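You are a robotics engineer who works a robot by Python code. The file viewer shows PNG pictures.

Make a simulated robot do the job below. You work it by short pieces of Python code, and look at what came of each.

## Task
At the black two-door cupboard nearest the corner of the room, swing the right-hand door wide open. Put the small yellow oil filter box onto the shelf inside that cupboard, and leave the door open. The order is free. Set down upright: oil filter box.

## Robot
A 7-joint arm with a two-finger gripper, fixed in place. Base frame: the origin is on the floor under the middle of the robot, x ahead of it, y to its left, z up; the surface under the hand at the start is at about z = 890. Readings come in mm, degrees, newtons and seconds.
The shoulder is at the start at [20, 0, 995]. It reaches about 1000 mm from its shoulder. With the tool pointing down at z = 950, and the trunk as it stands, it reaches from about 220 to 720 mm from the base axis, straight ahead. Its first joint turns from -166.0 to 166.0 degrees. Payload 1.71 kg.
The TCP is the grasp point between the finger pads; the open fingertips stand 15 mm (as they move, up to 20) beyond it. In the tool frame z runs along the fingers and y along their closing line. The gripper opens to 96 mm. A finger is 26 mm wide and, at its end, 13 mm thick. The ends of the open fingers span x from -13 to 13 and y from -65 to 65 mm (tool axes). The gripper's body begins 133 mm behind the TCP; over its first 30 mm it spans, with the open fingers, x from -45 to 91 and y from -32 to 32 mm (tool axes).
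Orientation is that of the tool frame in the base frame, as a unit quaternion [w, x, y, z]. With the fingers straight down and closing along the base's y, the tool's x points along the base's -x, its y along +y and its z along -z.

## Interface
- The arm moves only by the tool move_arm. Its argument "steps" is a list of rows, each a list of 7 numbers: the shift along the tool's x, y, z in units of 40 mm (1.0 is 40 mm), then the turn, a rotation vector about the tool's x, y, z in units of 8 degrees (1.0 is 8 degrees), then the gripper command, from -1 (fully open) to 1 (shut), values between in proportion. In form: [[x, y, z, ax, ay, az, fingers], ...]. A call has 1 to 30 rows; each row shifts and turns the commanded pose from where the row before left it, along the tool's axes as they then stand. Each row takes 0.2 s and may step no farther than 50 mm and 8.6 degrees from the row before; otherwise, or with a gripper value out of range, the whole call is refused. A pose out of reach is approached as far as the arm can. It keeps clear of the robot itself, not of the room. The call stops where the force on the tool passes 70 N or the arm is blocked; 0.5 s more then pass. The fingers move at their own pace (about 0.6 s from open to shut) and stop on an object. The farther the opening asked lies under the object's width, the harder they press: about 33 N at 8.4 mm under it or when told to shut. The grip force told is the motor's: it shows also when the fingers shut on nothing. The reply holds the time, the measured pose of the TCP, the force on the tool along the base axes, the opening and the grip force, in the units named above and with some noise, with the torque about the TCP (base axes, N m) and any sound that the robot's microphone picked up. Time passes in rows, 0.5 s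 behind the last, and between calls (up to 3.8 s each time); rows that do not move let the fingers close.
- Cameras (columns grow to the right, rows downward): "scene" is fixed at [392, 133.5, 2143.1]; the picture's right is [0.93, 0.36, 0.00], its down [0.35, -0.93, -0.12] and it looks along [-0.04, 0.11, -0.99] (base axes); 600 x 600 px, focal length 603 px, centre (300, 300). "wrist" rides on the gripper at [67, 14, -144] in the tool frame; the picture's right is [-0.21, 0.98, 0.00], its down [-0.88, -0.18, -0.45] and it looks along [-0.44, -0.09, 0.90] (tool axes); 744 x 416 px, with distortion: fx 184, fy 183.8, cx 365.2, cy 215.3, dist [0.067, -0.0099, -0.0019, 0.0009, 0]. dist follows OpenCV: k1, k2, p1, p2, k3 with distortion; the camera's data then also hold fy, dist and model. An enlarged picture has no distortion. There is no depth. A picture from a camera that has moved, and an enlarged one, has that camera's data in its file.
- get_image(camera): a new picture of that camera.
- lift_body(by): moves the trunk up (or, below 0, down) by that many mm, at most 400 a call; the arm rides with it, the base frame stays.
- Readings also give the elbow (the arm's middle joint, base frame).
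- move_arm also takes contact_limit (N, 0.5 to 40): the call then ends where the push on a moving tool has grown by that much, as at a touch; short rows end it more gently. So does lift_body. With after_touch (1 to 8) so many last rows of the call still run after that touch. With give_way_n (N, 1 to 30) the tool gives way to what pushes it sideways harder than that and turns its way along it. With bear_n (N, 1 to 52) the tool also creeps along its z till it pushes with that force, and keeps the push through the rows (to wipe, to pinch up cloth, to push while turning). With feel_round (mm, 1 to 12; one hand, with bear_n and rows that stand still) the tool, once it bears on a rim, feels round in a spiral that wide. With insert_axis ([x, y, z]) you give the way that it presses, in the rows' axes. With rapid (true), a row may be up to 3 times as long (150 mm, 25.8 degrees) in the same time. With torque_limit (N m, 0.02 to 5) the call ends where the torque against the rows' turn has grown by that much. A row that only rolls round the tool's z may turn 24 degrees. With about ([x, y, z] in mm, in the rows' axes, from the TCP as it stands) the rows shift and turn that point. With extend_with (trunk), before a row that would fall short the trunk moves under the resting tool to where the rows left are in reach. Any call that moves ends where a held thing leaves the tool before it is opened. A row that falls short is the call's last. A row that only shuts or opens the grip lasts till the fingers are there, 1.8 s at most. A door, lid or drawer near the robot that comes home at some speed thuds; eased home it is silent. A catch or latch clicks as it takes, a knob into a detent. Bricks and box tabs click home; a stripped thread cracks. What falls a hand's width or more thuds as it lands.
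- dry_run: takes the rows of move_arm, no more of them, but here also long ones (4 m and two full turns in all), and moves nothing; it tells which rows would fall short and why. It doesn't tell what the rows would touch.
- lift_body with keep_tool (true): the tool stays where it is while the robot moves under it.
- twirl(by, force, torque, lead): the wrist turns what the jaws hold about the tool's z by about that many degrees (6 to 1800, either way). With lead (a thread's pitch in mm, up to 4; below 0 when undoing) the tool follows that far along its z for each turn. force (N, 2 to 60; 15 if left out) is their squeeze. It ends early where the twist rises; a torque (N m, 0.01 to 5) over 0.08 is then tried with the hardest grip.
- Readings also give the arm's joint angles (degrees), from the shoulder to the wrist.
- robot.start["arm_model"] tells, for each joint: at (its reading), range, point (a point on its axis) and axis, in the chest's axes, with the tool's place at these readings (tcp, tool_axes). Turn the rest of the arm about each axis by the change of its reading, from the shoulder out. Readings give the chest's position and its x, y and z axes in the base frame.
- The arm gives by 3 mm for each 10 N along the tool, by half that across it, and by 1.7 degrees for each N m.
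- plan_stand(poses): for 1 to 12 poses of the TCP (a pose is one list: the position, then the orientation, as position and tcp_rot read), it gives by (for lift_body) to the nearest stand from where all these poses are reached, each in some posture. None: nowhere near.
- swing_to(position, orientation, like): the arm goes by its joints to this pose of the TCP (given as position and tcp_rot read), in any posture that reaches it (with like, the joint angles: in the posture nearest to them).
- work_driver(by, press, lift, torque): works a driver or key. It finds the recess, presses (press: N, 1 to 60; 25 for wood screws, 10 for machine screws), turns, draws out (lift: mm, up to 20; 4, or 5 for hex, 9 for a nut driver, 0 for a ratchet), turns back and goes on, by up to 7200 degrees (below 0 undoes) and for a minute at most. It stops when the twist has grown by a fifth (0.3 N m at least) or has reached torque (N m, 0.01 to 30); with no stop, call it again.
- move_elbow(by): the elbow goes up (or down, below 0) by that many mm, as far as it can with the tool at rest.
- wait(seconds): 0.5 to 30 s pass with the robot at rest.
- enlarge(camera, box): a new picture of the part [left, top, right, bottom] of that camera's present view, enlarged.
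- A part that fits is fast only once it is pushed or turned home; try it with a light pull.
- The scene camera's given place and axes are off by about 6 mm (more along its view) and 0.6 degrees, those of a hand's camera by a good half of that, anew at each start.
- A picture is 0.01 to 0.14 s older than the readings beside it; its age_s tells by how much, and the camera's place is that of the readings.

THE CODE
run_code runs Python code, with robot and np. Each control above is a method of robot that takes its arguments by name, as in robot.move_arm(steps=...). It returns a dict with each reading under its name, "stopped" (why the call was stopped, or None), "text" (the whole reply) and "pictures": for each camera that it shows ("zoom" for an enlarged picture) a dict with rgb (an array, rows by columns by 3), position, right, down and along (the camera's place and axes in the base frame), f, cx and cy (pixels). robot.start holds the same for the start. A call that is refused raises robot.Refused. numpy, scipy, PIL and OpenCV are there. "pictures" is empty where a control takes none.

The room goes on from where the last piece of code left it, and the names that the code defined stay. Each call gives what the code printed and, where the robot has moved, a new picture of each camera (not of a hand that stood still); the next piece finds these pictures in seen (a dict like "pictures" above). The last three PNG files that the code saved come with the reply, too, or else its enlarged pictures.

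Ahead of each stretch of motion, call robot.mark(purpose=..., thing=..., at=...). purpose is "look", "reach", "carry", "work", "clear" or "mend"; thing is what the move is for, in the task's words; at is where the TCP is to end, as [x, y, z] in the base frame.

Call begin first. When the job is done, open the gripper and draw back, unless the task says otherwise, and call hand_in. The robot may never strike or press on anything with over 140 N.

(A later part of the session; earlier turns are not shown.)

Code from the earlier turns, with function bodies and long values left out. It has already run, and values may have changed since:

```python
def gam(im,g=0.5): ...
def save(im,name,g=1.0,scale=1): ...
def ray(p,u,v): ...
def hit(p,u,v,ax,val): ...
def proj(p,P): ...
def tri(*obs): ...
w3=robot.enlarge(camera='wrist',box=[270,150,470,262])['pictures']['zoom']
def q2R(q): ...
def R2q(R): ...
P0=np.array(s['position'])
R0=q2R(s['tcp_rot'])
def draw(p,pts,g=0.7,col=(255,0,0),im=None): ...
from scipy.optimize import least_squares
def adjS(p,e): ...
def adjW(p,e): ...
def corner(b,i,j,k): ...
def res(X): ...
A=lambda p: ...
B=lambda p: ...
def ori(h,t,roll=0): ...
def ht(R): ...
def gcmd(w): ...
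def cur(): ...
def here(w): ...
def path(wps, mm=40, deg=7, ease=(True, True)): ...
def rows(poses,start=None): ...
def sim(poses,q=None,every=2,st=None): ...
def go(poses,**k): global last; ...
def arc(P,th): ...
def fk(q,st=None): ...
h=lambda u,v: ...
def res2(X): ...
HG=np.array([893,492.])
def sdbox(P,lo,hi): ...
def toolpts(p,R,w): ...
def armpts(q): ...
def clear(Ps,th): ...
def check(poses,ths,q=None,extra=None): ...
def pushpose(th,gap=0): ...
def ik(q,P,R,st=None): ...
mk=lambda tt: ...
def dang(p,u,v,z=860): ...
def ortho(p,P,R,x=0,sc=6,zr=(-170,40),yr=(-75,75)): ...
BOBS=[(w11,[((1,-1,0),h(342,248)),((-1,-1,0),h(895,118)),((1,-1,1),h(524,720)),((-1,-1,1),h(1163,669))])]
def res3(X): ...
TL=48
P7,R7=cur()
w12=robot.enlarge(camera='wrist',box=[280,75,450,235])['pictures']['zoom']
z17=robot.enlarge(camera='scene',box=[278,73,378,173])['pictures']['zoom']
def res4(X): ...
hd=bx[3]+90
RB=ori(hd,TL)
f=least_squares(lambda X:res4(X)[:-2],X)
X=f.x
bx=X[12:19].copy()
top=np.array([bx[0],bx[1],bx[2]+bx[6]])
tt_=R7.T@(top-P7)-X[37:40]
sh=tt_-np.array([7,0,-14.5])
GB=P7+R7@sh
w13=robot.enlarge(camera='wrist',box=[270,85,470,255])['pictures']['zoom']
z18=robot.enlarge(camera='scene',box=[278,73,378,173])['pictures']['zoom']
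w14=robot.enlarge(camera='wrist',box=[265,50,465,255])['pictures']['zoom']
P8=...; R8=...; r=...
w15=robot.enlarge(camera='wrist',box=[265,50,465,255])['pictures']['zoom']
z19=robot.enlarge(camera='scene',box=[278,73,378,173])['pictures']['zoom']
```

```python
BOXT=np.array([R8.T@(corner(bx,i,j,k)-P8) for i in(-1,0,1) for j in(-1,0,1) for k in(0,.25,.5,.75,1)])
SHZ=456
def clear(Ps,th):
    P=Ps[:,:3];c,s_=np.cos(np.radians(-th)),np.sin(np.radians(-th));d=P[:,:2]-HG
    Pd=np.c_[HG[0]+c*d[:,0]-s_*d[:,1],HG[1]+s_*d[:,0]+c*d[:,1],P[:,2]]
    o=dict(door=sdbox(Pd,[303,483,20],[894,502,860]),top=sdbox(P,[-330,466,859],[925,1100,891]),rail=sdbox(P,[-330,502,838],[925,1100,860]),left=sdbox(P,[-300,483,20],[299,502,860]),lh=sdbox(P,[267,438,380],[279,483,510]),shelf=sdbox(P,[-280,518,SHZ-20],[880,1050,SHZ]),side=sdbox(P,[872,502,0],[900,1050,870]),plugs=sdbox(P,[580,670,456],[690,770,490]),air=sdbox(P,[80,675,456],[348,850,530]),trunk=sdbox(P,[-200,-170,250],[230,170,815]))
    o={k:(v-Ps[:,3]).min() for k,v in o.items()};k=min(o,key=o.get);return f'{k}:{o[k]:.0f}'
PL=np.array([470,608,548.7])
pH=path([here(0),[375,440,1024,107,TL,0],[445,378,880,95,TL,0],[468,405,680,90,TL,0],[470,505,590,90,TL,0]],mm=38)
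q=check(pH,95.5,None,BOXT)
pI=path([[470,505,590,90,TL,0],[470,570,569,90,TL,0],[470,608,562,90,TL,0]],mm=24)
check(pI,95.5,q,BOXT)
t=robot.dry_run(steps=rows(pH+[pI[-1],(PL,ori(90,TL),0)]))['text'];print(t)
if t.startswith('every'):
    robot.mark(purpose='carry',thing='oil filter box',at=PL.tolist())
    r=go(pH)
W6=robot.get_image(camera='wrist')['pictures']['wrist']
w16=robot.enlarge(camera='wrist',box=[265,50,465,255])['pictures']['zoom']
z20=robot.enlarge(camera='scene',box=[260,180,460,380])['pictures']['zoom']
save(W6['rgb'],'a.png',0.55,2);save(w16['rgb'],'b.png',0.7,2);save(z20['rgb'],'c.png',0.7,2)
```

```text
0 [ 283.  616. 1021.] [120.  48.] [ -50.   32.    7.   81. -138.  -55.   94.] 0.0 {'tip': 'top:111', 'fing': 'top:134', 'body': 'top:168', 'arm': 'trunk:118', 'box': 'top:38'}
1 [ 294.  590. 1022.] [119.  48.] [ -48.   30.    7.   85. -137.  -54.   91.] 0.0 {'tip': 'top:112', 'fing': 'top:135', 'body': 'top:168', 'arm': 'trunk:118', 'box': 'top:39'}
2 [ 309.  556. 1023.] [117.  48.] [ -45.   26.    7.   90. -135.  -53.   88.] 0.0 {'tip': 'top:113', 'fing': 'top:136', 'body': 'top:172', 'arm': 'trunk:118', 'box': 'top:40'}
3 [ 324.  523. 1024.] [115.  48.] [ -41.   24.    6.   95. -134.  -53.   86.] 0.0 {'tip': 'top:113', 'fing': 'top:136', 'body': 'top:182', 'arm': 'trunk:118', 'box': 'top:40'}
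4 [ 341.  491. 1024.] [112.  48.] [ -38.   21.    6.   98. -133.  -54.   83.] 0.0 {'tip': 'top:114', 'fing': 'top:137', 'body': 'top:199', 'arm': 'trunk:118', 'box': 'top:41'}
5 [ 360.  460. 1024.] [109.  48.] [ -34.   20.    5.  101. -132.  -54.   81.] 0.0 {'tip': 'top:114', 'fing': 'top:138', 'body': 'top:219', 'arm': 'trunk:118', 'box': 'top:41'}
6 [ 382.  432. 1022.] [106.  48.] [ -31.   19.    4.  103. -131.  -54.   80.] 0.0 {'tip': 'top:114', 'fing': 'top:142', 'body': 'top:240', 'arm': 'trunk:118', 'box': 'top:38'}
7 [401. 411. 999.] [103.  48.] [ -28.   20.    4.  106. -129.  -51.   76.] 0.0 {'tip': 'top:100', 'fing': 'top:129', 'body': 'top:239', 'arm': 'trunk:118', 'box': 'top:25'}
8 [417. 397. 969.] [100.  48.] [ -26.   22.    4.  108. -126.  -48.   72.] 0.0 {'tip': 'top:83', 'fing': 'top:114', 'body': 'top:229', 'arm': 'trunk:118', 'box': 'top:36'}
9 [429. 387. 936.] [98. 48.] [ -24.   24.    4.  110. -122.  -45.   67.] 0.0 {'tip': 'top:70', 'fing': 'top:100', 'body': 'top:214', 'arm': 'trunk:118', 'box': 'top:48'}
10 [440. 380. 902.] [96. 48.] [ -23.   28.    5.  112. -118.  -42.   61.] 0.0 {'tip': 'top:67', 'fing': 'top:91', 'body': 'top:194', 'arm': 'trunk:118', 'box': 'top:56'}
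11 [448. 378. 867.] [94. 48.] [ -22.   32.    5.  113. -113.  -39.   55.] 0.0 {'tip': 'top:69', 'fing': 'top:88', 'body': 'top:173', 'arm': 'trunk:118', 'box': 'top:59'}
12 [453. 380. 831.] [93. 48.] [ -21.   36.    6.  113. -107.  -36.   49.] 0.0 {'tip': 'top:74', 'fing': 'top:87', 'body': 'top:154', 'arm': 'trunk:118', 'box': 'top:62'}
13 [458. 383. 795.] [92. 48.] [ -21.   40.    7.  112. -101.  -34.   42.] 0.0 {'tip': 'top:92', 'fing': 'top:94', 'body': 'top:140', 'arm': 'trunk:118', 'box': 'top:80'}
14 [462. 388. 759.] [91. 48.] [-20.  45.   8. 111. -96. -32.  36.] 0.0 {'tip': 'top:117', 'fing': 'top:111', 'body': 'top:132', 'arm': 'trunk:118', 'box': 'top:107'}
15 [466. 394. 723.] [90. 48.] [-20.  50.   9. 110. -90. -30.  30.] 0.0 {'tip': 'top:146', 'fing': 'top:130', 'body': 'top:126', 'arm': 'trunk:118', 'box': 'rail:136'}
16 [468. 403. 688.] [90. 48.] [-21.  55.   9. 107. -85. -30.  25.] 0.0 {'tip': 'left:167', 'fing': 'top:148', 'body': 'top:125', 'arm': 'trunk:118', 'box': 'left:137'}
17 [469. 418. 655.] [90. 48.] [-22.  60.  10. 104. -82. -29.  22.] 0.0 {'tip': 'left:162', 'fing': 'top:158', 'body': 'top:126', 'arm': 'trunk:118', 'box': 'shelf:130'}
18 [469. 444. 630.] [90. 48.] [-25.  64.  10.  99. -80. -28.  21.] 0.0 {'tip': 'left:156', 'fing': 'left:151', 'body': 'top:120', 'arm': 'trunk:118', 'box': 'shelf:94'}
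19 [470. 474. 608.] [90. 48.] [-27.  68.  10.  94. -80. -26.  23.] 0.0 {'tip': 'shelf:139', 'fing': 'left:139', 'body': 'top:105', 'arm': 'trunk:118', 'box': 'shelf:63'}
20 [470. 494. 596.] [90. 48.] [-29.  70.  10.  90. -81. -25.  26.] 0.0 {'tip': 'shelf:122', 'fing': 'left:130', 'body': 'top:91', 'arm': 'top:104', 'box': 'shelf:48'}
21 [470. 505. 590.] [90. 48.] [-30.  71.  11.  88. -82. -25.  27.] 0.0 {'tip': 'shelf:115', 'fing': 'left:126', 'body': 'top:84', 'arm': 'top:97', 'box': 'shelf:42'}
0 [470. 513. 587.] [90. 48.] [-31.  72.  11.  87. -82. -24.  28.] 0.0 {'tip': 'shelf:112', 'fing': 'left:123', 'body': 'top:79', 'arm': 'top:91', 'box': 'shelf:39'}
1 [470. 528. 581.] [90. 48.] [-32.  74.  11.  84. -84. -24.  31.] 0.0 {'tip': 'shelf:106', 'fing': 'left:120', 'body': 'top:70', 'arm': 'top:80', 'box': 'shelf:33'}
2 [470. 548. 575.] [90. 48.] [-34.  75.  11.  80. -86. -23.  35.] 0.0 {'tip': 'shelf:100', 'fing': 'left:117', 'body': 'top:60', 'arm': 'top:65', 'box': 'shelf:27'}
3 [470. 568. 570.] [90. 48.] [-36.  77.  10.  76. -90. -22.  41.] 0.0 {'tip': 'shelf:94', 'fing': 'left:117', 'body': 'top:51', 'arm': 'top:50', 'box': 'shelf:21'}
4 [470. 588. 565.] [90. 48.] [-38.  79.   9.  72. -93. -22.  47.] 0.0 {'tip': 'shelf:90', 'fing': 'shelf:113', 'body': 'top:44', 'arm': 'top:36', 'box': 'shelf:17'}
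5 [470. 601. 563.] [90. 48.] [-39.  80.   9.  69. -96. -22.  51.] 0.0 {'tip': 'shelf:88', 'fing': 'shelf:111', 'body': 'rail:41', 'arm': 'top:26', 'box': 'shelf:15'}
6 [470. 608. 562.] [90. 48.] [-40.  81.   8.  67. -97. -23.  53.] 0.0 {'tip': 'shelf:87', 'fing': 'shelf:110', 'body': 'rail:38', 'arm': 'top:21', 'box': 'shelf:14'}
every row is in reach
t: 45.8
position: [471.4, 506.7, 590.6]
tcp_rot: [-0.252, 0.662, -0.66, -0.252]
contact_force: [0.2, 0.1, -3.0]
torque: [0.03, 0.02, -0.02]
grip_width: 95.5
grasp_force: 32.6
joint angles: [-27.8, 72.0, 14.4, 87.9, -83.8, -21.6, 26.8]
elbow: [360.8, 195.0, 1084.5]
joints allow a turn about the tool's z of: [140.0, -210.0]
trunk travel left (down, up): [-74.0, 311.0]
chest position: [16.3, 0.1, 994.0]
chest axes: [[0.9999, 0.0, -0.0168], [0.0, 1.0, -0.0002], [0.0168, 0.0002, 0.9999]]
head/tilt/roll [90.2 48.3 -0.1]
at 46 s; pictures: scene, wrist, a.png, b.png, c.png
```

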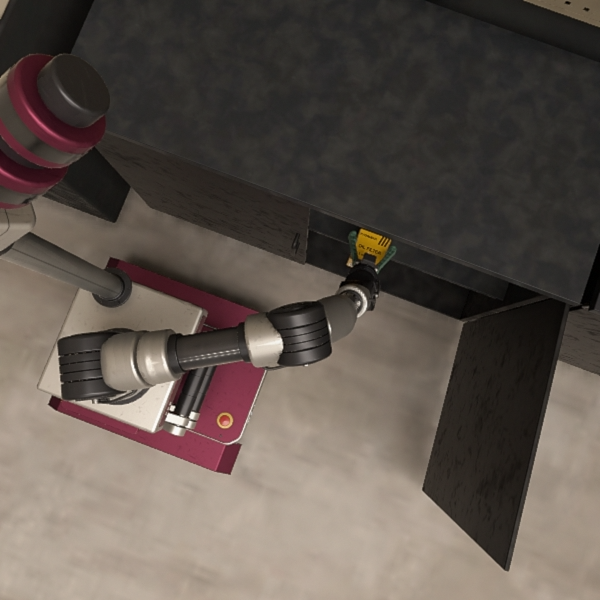

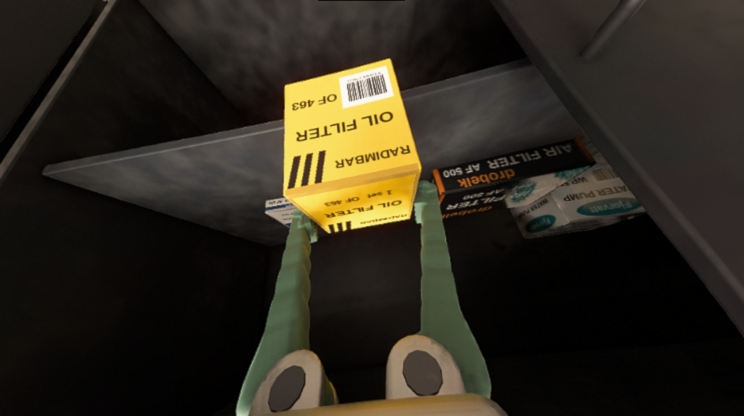

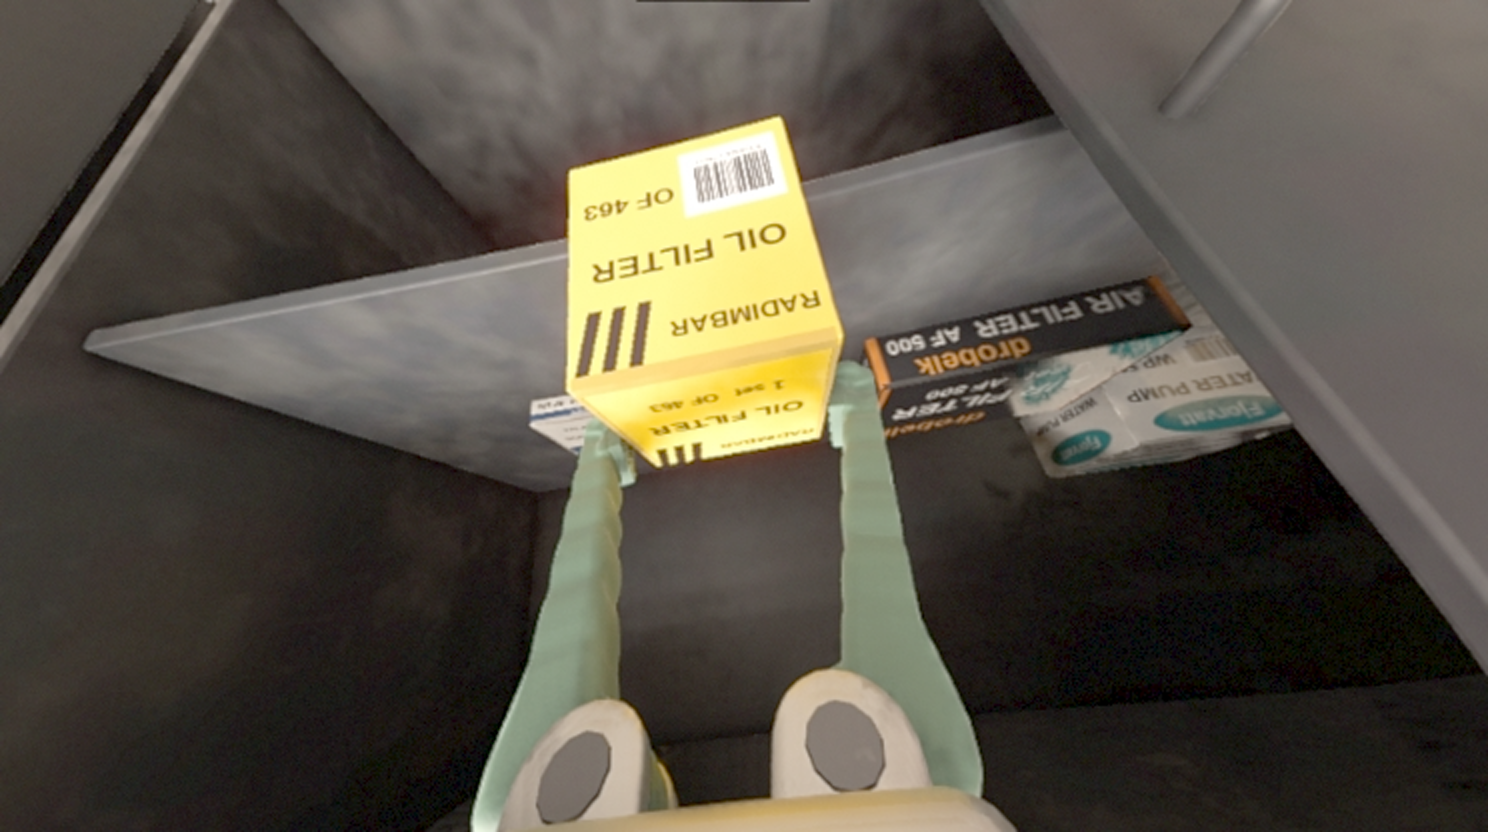

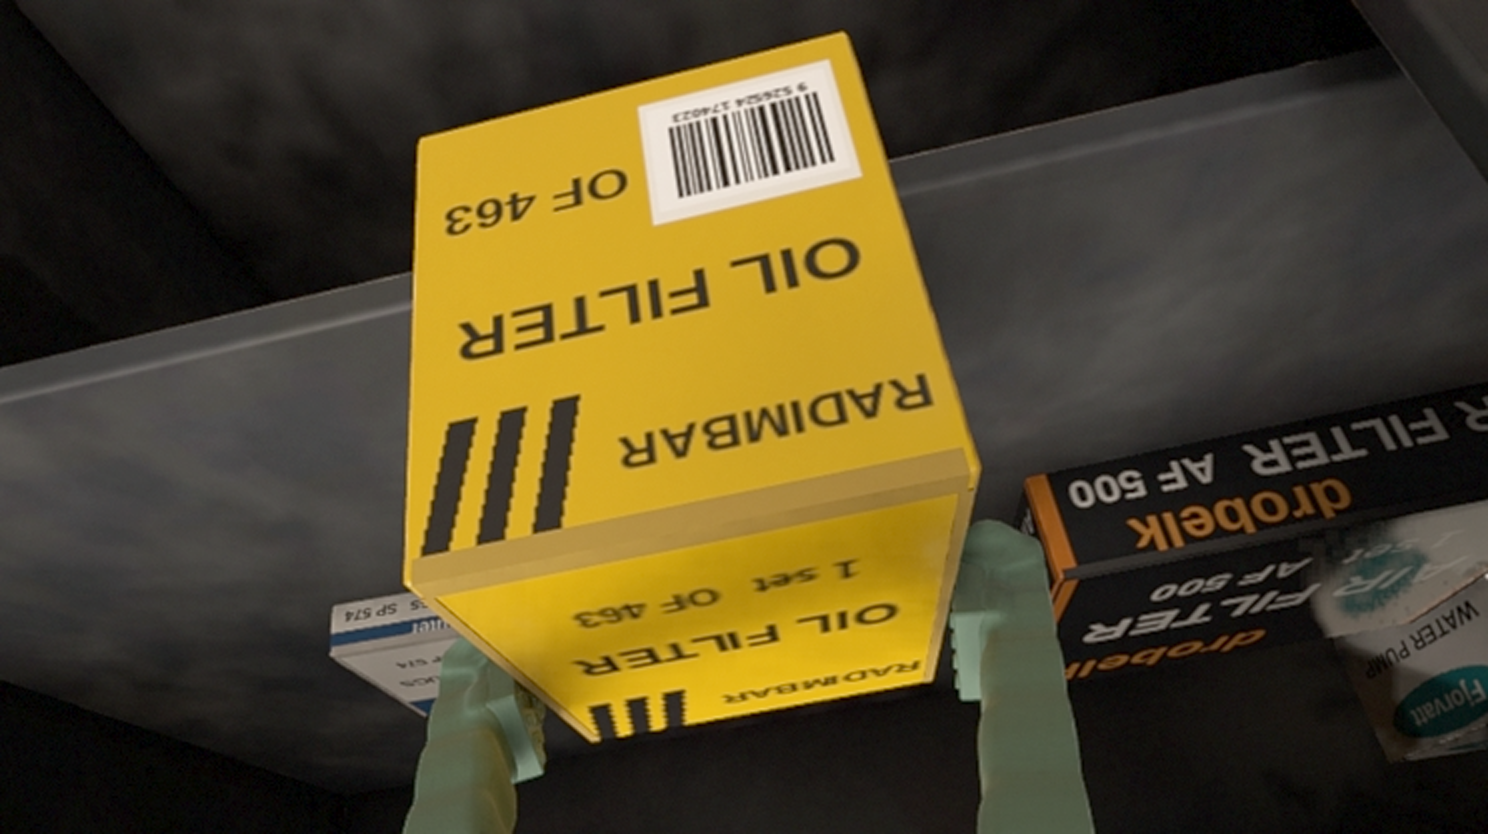

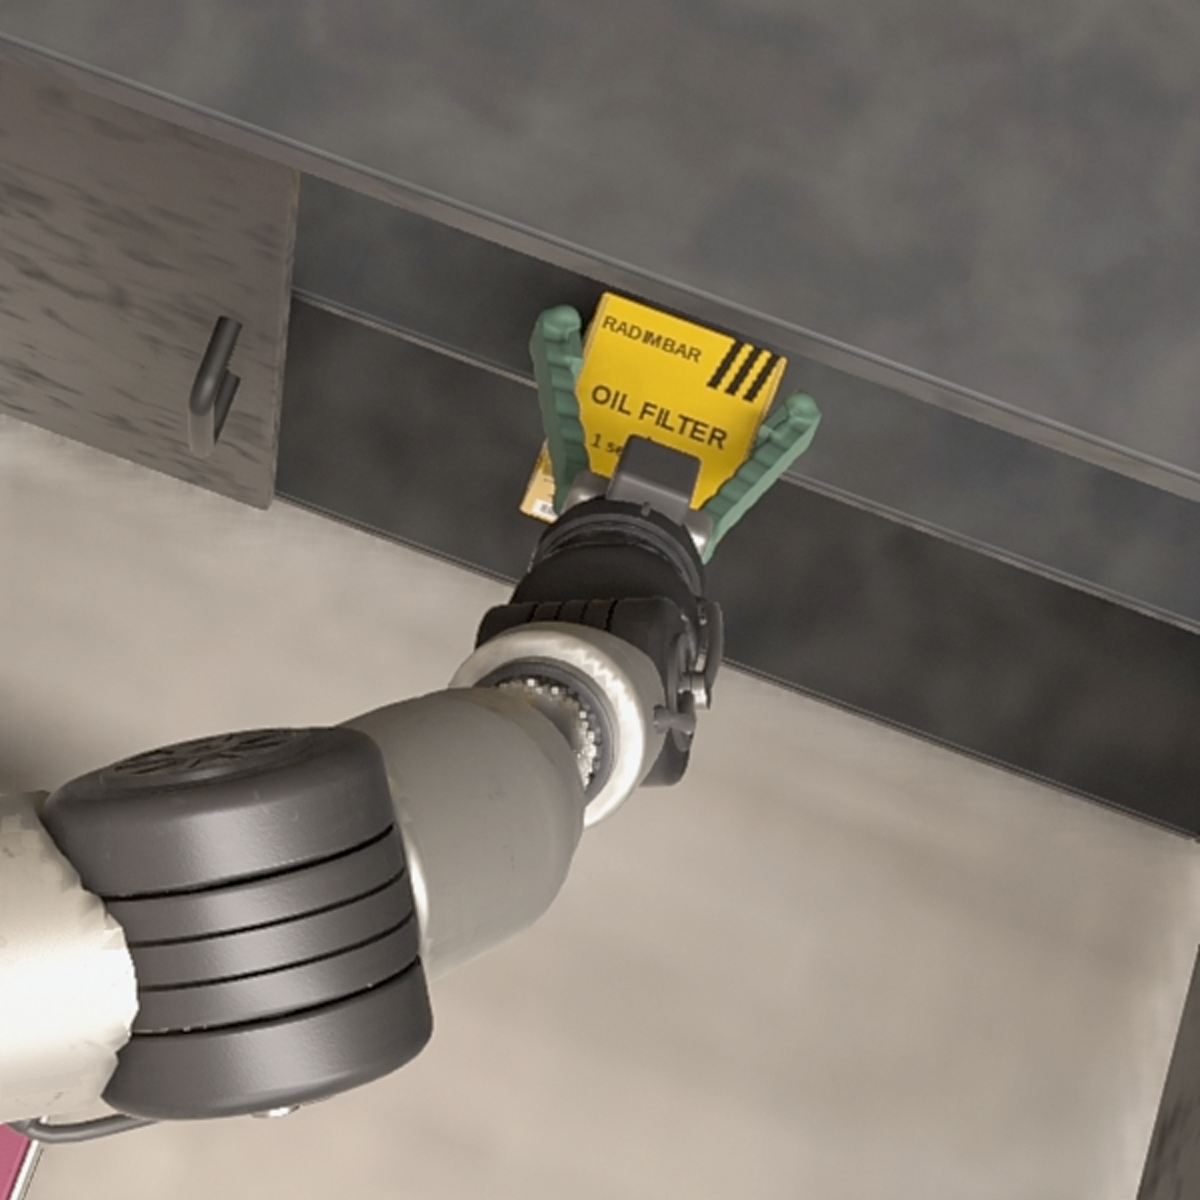

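```python
print('shelf edge z',hit(B(w16),*h(200,353),1,519),hit(B(w16),*h(1100,145),1,519))
pI=path([here(0),[470,570,571,90,TL,0],[470,610,561,90,TL,0]],mm=24)
check(pI,95.5,None,BOXT)
PL=np.array([470,610,548.7])
robot.mark(purpose='carry',thing='oil filter box',at=PL.tolist())
r=go(pI)
if r['stopped'] is None:
    P,R=cur()
    r=go([(P-[0,0,d],R,0) for d in(4,7,9,10.5,12,13.5,15,16.5,18,19.5,21)],contact_limit=3)
W7=robot.get_image(camera='wrist')['pictures']['wrist']
w17=robot.enlarge(camera='wrist',box=[265,20,465,255])['pictures']['zoom']
z21=robot.enlarge(camera='scene',box=[260,180,460,380])['pictures']['zoom']
save(W7['rgb'],'a.png',0.55,2);save(w17['rgb'],'b.png',0.6,2);save(z21['rgb'],'c.png',0.7,1)
```

```text
shelf edge z [622.2 519.  454.4] [350.7 519.  454.2]
0 [471. 515. 588.] [90. 48.] [-28.  73.  14.  86. -85. -21.  29.] 0.0 {'tip': 'shelf:113', 'fing': 'left:124', 'body': 'top:76', 'arm': 'top:89', 'box': 'shelf:40'}
1 [471. 530. 583.] [90. 48.] [-30.  74.  14.  84. -87. -21.  32.] 0.0 {'tip': 'shelf:108', 'fing': 'left:120', 'body': 'top:67', 'arm': 'top:78', 'box': 'shelf:34'}
2 [470. 550. 577.] [90. 48.] [-32.  76.  14.  80. -89. -20.  36.] 0.0 {'tip': 'shelf:102', 'fing': 'left:117', 'body': 'top:57', 'arm': 'top:64', 'box': 'shelf:28'}
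3 [470. 570. 571.] [90. 48.] [-34.  77.  14.  76. -93. -20.  41.] 0.0 {'tip': 'shelf:96', 'fing': 'left:117', 'body': 'top:48', 'arm': 'top:49', 'box': 'shelf:23'}
4 [470. 590. 566.] [90. 48.] [-37.  79.  13.  71. -97. -20.  48.] 0.0 {'tip': 'shelf:91', 'fing': 'shelf:113', 'body': 'top:43', 'arm': 'top:36', 'box': 'shelf:17'}
5 [470. 603. 563.] [90. 48.] [-38.  81.  12.  68. -99. -21.  52.] 0.0 {'tip': 'shelf:87', 'fing': 'shelf:110', 'body': 'rail:40', 'arm': 'top:27', 'box': 'shelf:14'}
6 [470. 610. 561.] [90. 48.] [ -39.   81.   11.   66. -101.  -21.   54.] 0.0 {'tip': 'shelf:86', 'fing': 'shelf:109', 'body': 'rail:37', 'arm': 'top:22', 'box': 'shelf:13'}
t: 47.7
position: [468.4, 610.1, 561.5]
tcp_rot: [-0.253, 0.66, -0.659, -0.256]
contact_force: [0.1, -0.5, -3.0]
torque: [0.07, 0.01, -0.02]
grip_width: 95.5
grasp_force: 32.5
joint angles: [-40.5, 80.9, 8.7, 66.7, -97.3, -22.4, 53.0]
elbow: [322.6, 264.9, 1020.4]
joints allow a turn about the tool's z of: [110.0, -270.0]
trunk travel left (down, up): [-74.0, 311.0]
chest position: [16.3, 0.2, 994.0]
chest axes: [[0.9999, 0.0, -0.0168], [0.0, 1.0, -0.0003], [0.0168, 0.0003, 0.9999]]
head/tilt/roll [90.2 47.8  0.2]
t: 49.8
position: [468.6, 610.2, 548.7]
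tcp_rot: [-0.253, 0.66, -0.66, -0.256]
contact_force: [0.0, -1.1, -1.8]
torque: [0.05, 0.06, 0.03]
grip_width: 95.5
grasp_force: 32.4
joint angles: [-40.5, 82.5, 8.6, 65.2, -97.0, -22.5, 52.6]
elbow: [319.2, 270.0, 1009.5]
joints allow a turn about the tool's z of: [110.0, -260.0]
trunk travel left (down, up): [-74.0, 311.0]
chest position: [16.3, 0.1, 994.0]
chest axes: [[0.9999, 0.0, -0.0168], [0.0, 1.0, -0.0002], [0.0168, 0.0002, 0.9999]]
stopped in row 8: the force on the tool changed by as much as was asked; the commanded pose now lies on the row's line, as far along as the tool got
head/tilt/roll [90.1 47.8  0.2]
at 50 s; pictures: scene, wrist, a.png, b.png, c.png
```

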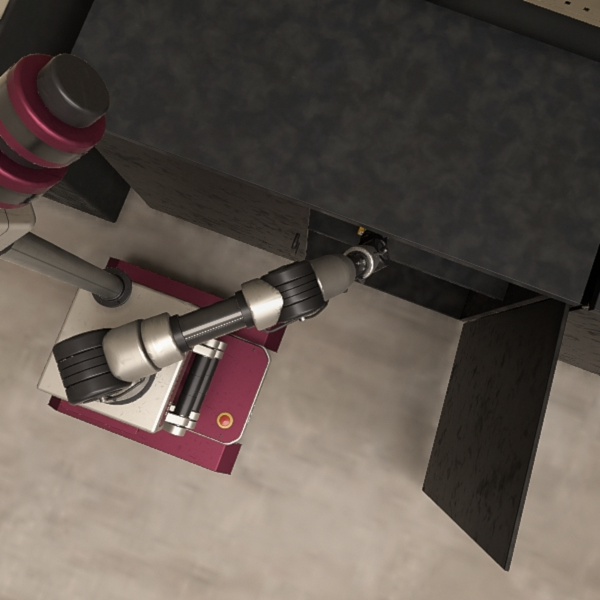

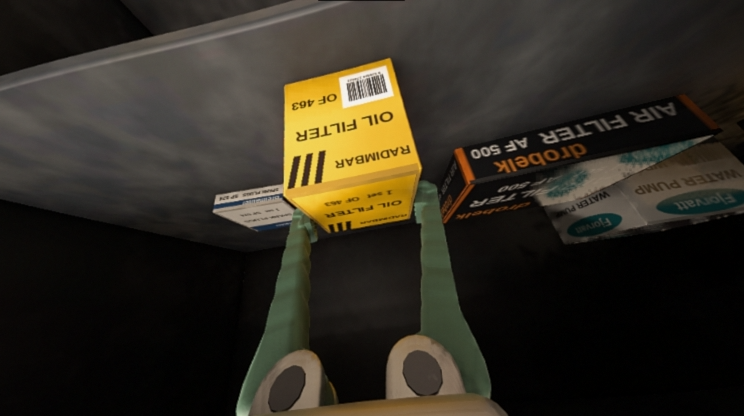

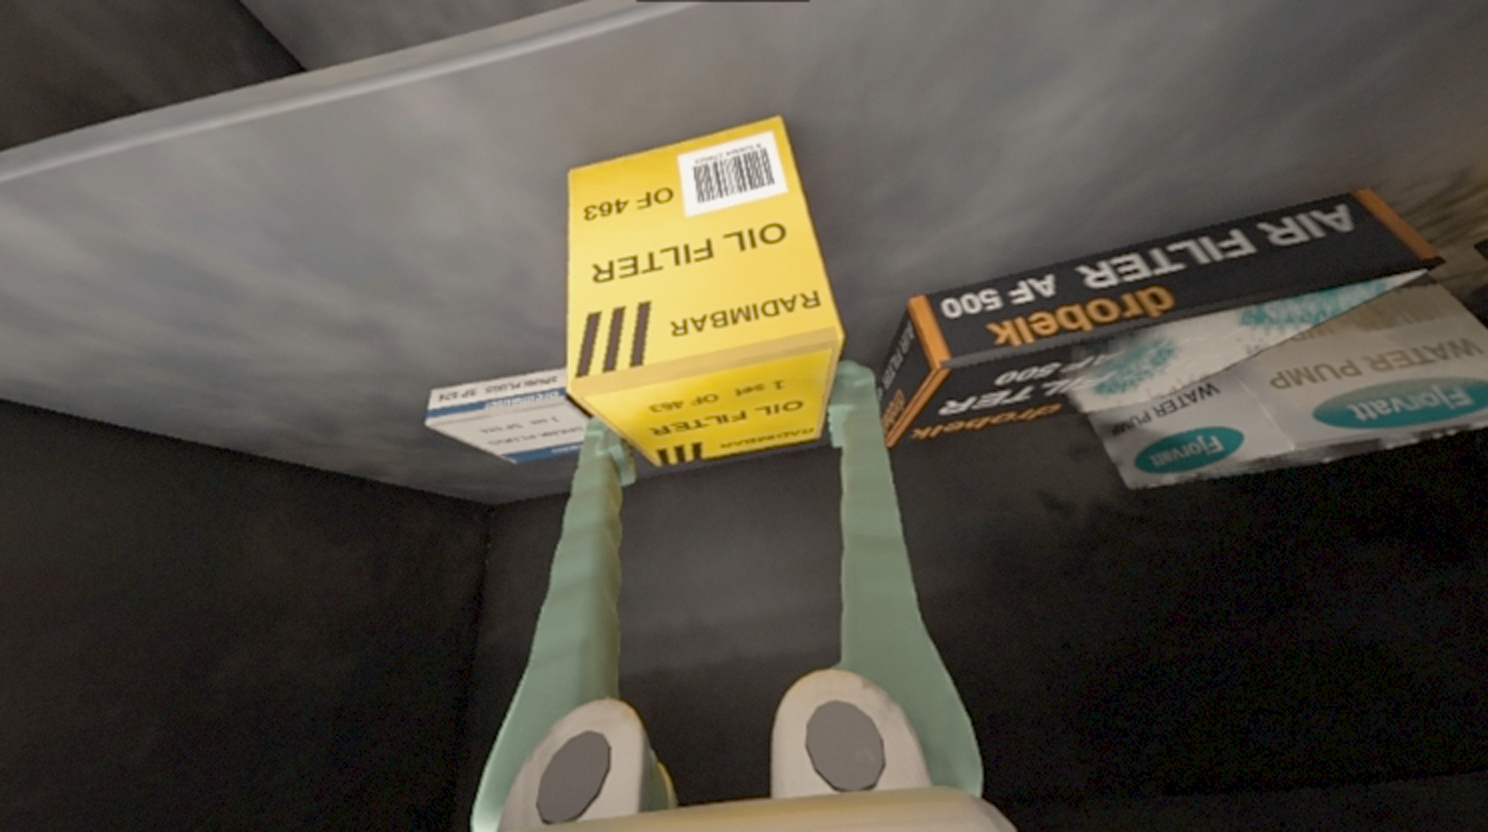

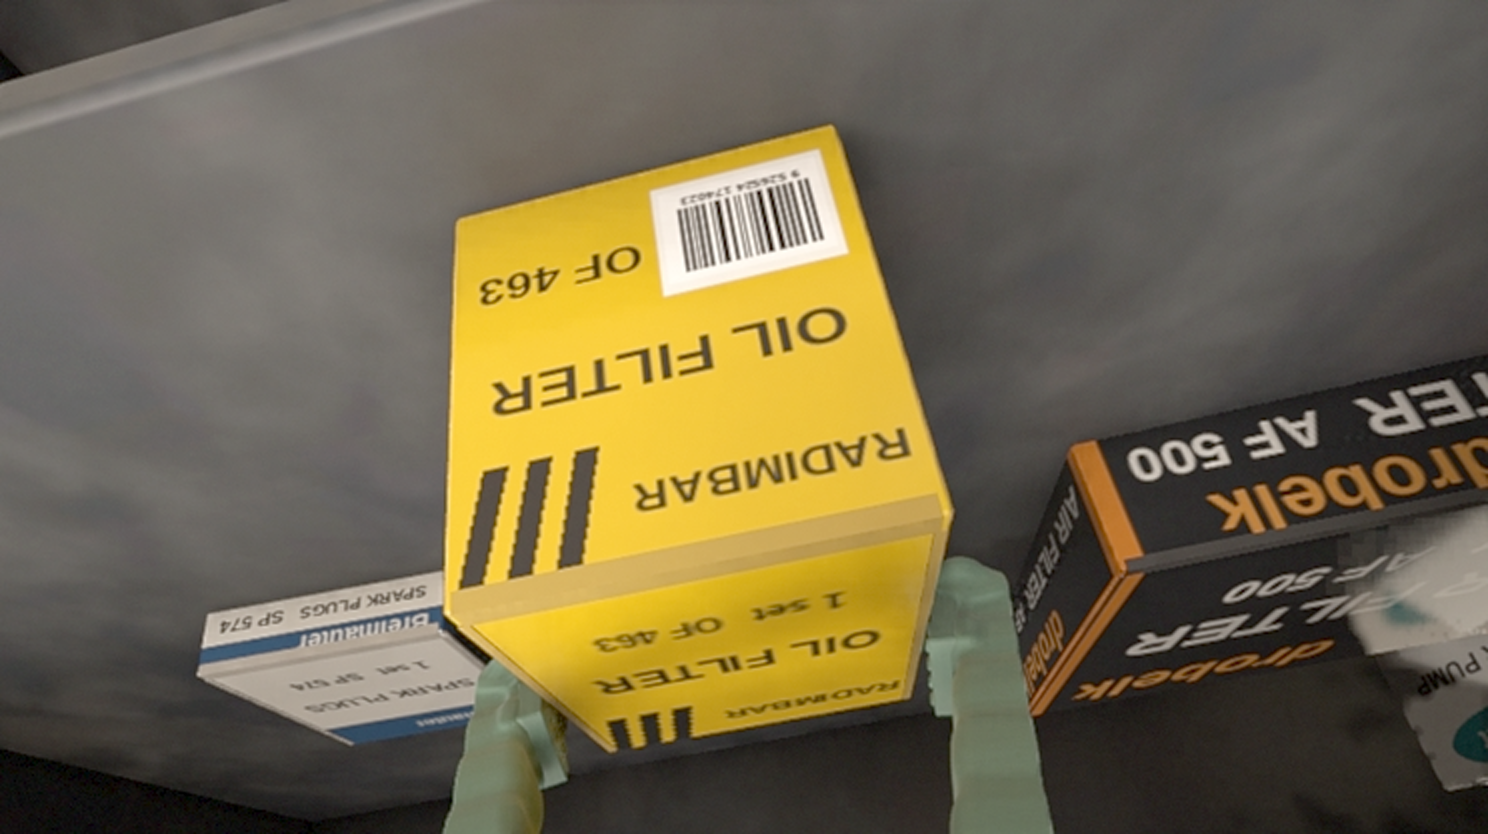

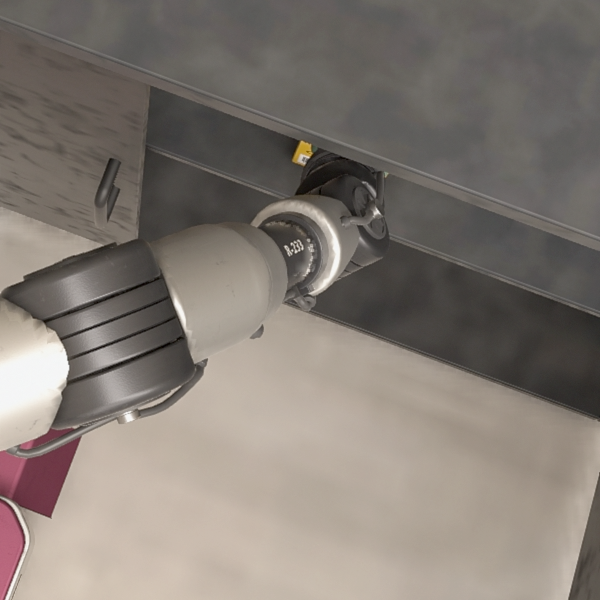

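```python
P,R=cur();hh,tl,_=ht(R)
b1=P-R[:,2]*14
pre=[(P,R,96),(P,R,96)]+[(P-R[:,2]*d,R,96) for d in(2,6,14)]
END=[468,400,690]
pJ=pre+path([[*b1,hh,tl,96],[*(P-R[:,2]*70),hh,tl,96],[*END,hh,tl,96]],mm=36)
check(pJ[2:],95.5)
t=robot.dry_run(steps=rows(pJ))['text'];print(t)
robot.mark(purpose='clear',thing='oil filter box',at=END)
r=go(pJ[:5])
print('after release',r['grip_width'],r['grasp_force'],r['contact_force'])
if r['stopped'] is None and r['grasp_force']<2 and r['contact_force'][2]>-1.3 and t.startswith('every'):
    r=go(pJ[5:])
W8=robot.get_image(camera='wrist')['pictures']['wrist']
w18=robot.enlarge(camera='wrist',box=[220,40,520,240])['pictures']['zoom']
z22=robot.enlarge(camera='scene',box=[220,200,600,580])['pictures']['zoom']
save(W8['rgb'][::-1,::-1],'a.png',0.55,2);save(w18['rgb'],'b.png',0.6,2);save(z22['rgb'],'c.png',0.7,2)
```

```text
0 [469. 609. 550.] [90. 48.] [-40.  82.   9.  65. -97. -23.  53.] 0.0 {'tip': 'shelf:75', 'fing': 'shelf:98', 'body': 'rail:47', 'arm': 'top:27'}
1 [469. 606. 553.] [90. 48.] [-40.  82.   9.  66. -97. -23.  52.] 0.0 {'tip': 'shelf:78', 'fing': 'shelf:101', 'body': 'rail:47', 'arm': 'top:28'}
2 [469. 601. 559.] [90. 48.] [-39.  81.   9.  68. -96. -22.  50.] 0.0 {'tip': 'shelf:84', 'fing': 'shelf:106', 'body': 'rail:45', 'arm': 'top:29'}
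3 [469. 592. 570.] [90. 48.] [-38.  79.  10.  71. -94. -22.  47.] 0.0 {'tip': 'air:94', 'fing': 'left:116', 'body': 'top:39', 'arm': 'top:32'}
4 [469. 575. 590.] [90. 48.] [-36.  75.  11.  77. -91. -22.  43.] 0.0 {'tip': 'shelf:115', 'fing': 'left:113', 'body': 'top:31', 'arm': 'top:37'}
5 [469. 549. 612.] [90. 48.] [-34.  71.  11.  84. -88. -22.  38.] 0.0 {'tip': 'left:116', 'fing': 'left:109', 'body': 'top:36', 'arm': 'top:51'}
6 [469. 522. 632.] [90. 48.] [-31.  67.  11.  89. -86. -23.  34.] 0.0 {'tip': 'left:107', 'fing': 'left:105', 'body': 'top:53', 'arm': 'top:68'}
7 [469. 493. 650.] [90. 48.] [-28.  63.  11.  95. -85. -25.  31.] 0.0 {'tip': 'left:105', 'fing': 'left:105', 'body': 'top:69', 'arm': 'top:92'}
8 [469. 463. 666.] [90. 48.] [-26.  60.  11. 100. -84. -26.  28.] 0.0 {'tip': 'left:105', 'fing': 'left:109', 'body': 'top:85', 'arm': 'trunk:119'}
9 [468. 432. 680.] [90. 48.] [-23.  57.  11. 104. -85. -27.  26.] 0.0 {'tip': 'left:112', 'fing': 'left:121', 'body': 'top:102', 'arm': 'trunk:119'}
10 [468. 411. 687.] [90. 48.] [-21.  56.  10. 107. -85. -29.  25.] 0.0 {'tip': 'left:120', 'fing': 'left:132', 'body': 'top:118', 'arm': 'trunk:119'}
11 [468. 400. 690.] [90. 48.] [-20.  55.  10. 108. -85. -29.  24.] 0.0 {'tip': 'left:126', 'fing': 'left:139', 'body': 'top:127', 'arm': 'trunk:119'}
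every row is in reach
t: 51.3
position: [469.0, 602.2, 558.9]
tcp_rot: [-0.252, 0.66, -0.66, -0.256]
contact_force: [-0.1, 0.0, -0.1]
torque: [0.01, 0.02, 0.02]
grip_width: 96.0
grasp_force: 0.1
joint angles: [-39.5, 80.7, 8.9, 68.0, -96.3, -22.6, 51.1]
elbow: [325.3, 260.6, 1021.7]
joints allow a turn about the tool's z of: [110.0, -260.0]
trunk travel left (down, up): [-74.0, 311.0]
chest position: [16.2, 0.0, 994.0]
chest axes: [[0.9999, 0.0, -0.0167], [0.0, 1.0, -0.0001], [0.0167, 0.0001, 0.9999]]
head/tilt/roll [90.1 47.9  0.3]
after release 96.0 0.1 [-0.1, 0.0, -0.1]
t: 54.2
position: [467.1, 399.2, 689.1]
tcp_rot: [-0.257, 0.659, -0.659, -0.255]
contact_force: [0.1, 0.2, -0.5]
torque: [-0.01, 0.01, 0.0]
grip_width: 96.0
grasp_force: 0.0
joint angles: [-19.1, 55.0, 11.1, 108.3, -84.3, -28.6, 22.3]
elbow: [348.8, 122.4, 1194.0]
joints allow a turn about the tool's z of: [140.0, -200.0]
trunk travel left (down, up): [-74.0, 311.0]
chest position: [16.2, 0.0, 994.0]
chest axes: [[0.9999, 0.0, -0.0167], [0.0, 1.0, -0.0001], [0.0167, 0.0001, 0.9999]]
head/tilt/roll [89.9 47.5 -0.2]
at 54 s; pictures: scene, wrist, a.png, b.png, c.png
```

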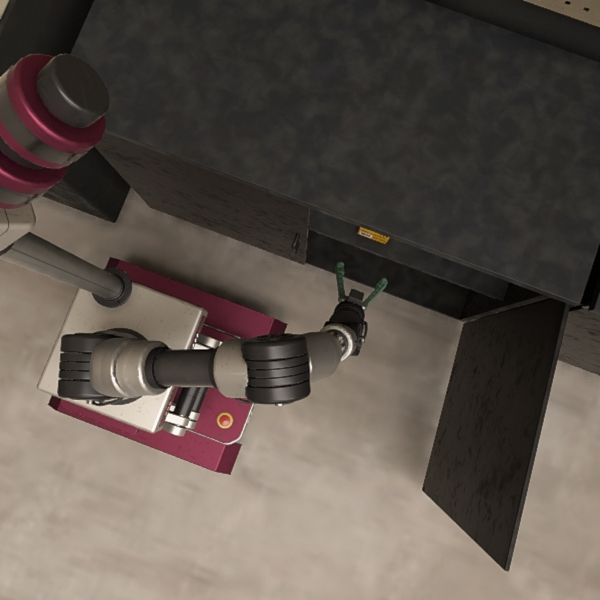

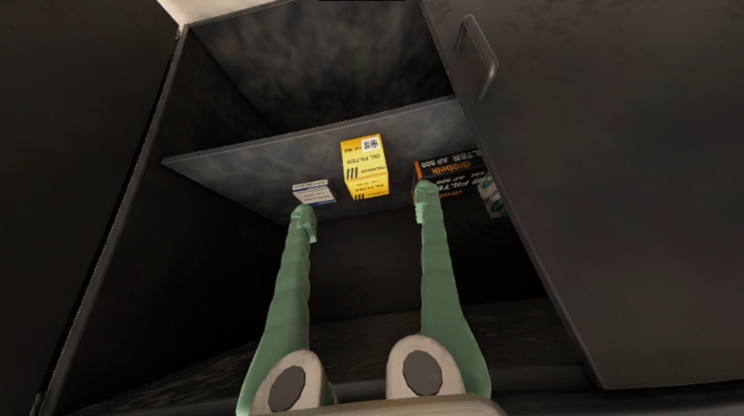

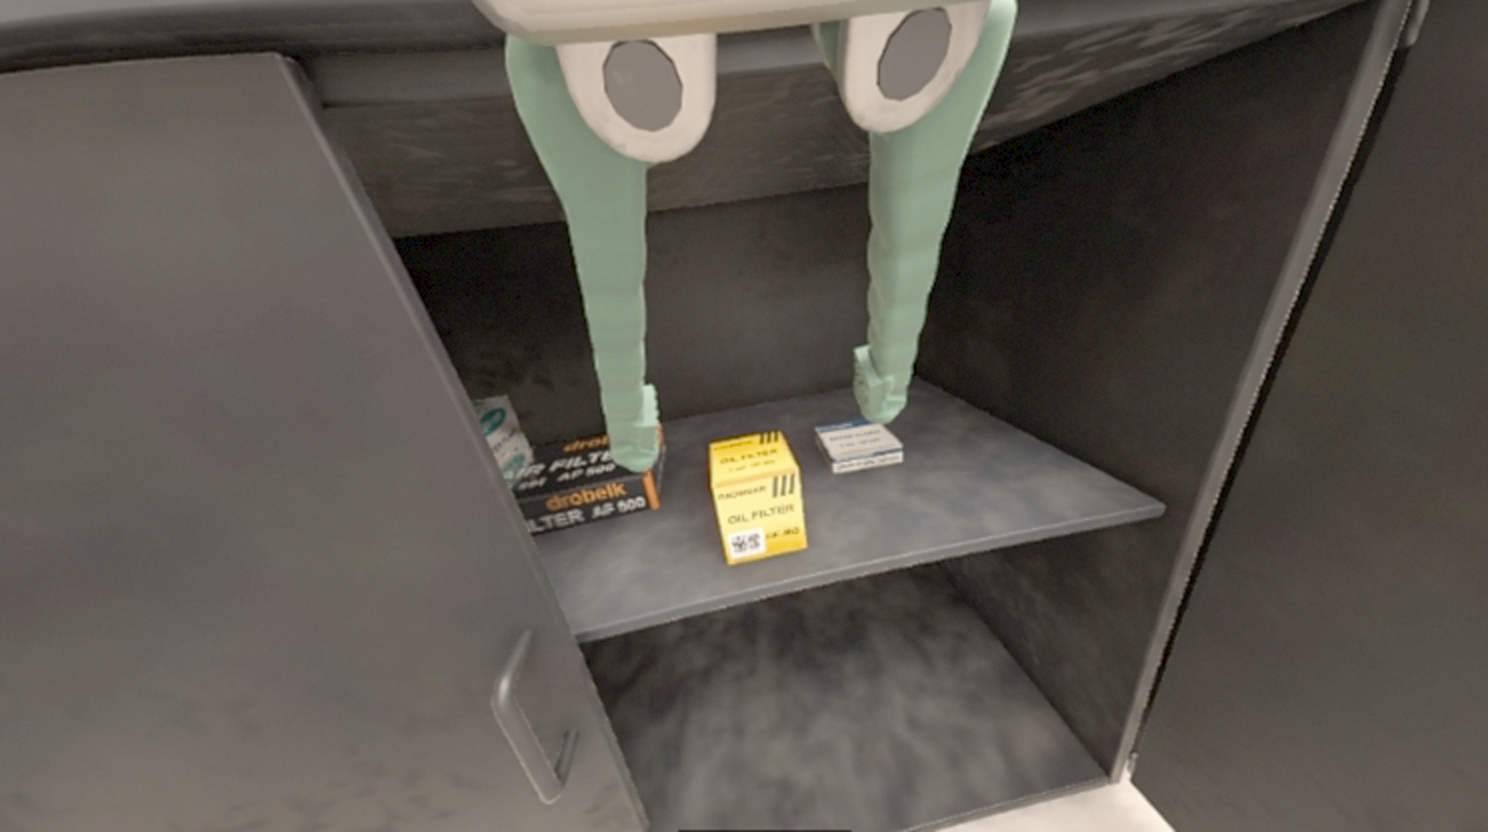

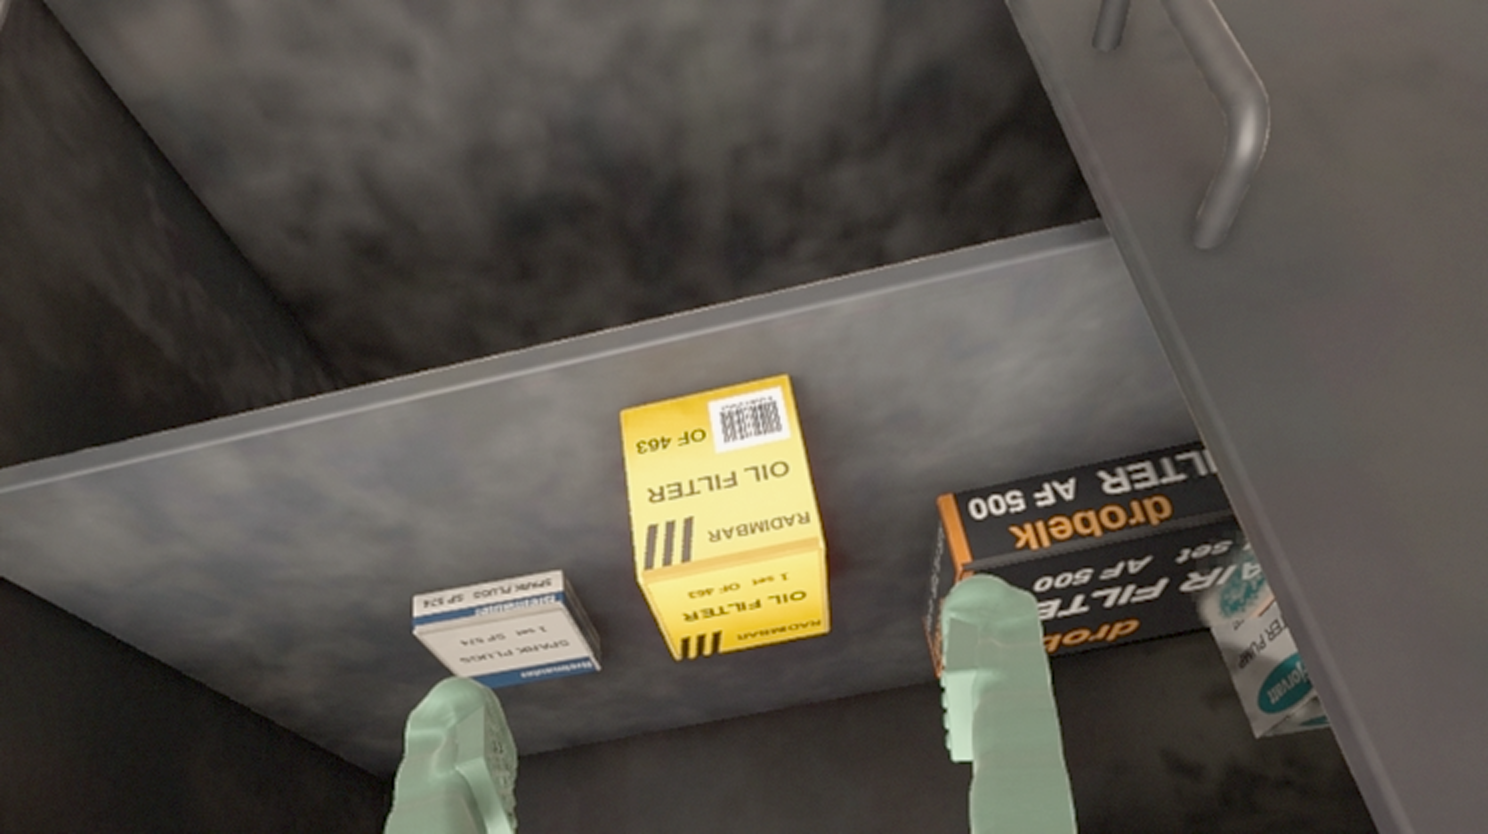

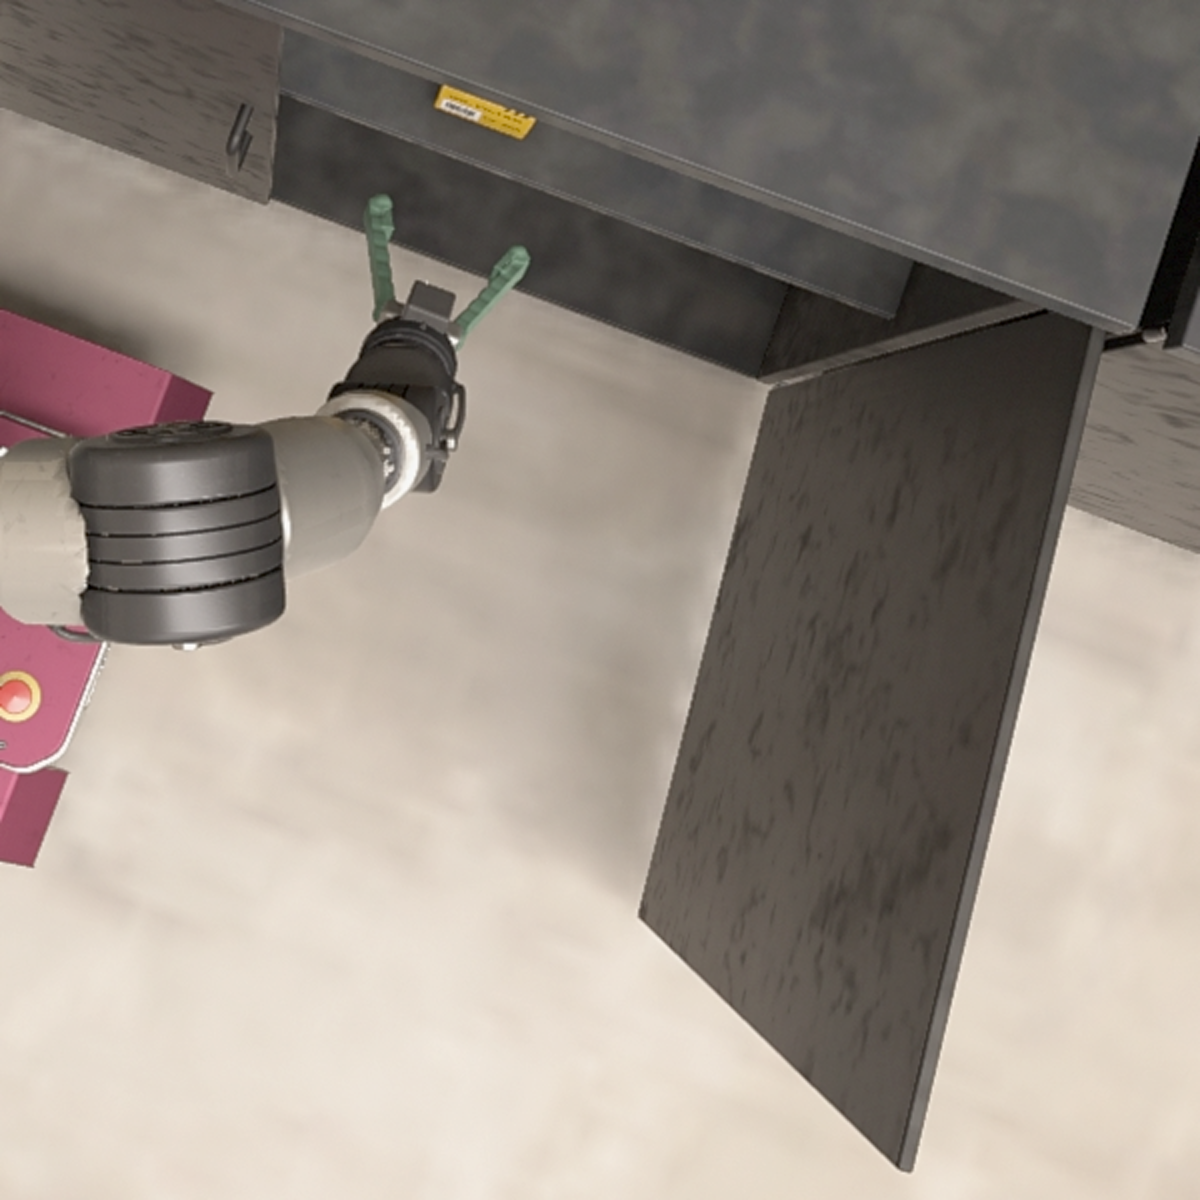

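```python
a=hit(A(z22),*h(1104,332),2,858);b=hit(A(z22),*h(913,1170),2,858);d=b-a
print('door angle',np.degrees(np.arctan2(-d[1],-d[0])))
b=B(w18)
print('box front bottom',hit(b,*h(620,411),2,456),hit(b,*h(789,375),2,456),'shelf edge',hit(b,*h(700,331),2,456))
print('plugs',hit(b,*h(561,571),2,456),hit(b,*h(413,594),2,456),'air',hit(b,*h(937,497),2,456))
```

```text
door angle 95.17472619672185
box front bottom [509.9 552.7 456. ] [425.2 553.4 456. ] shelf edge [462.7 516.6 456. ]
plugs [583.7 675.1 456. ] [680.8 667.6 456. ] air [342.2 677.2 456. ]
at 54 s; pictures: none, as the robot has not moved
```

Request:
hand_in()

```text
Handed in.
```

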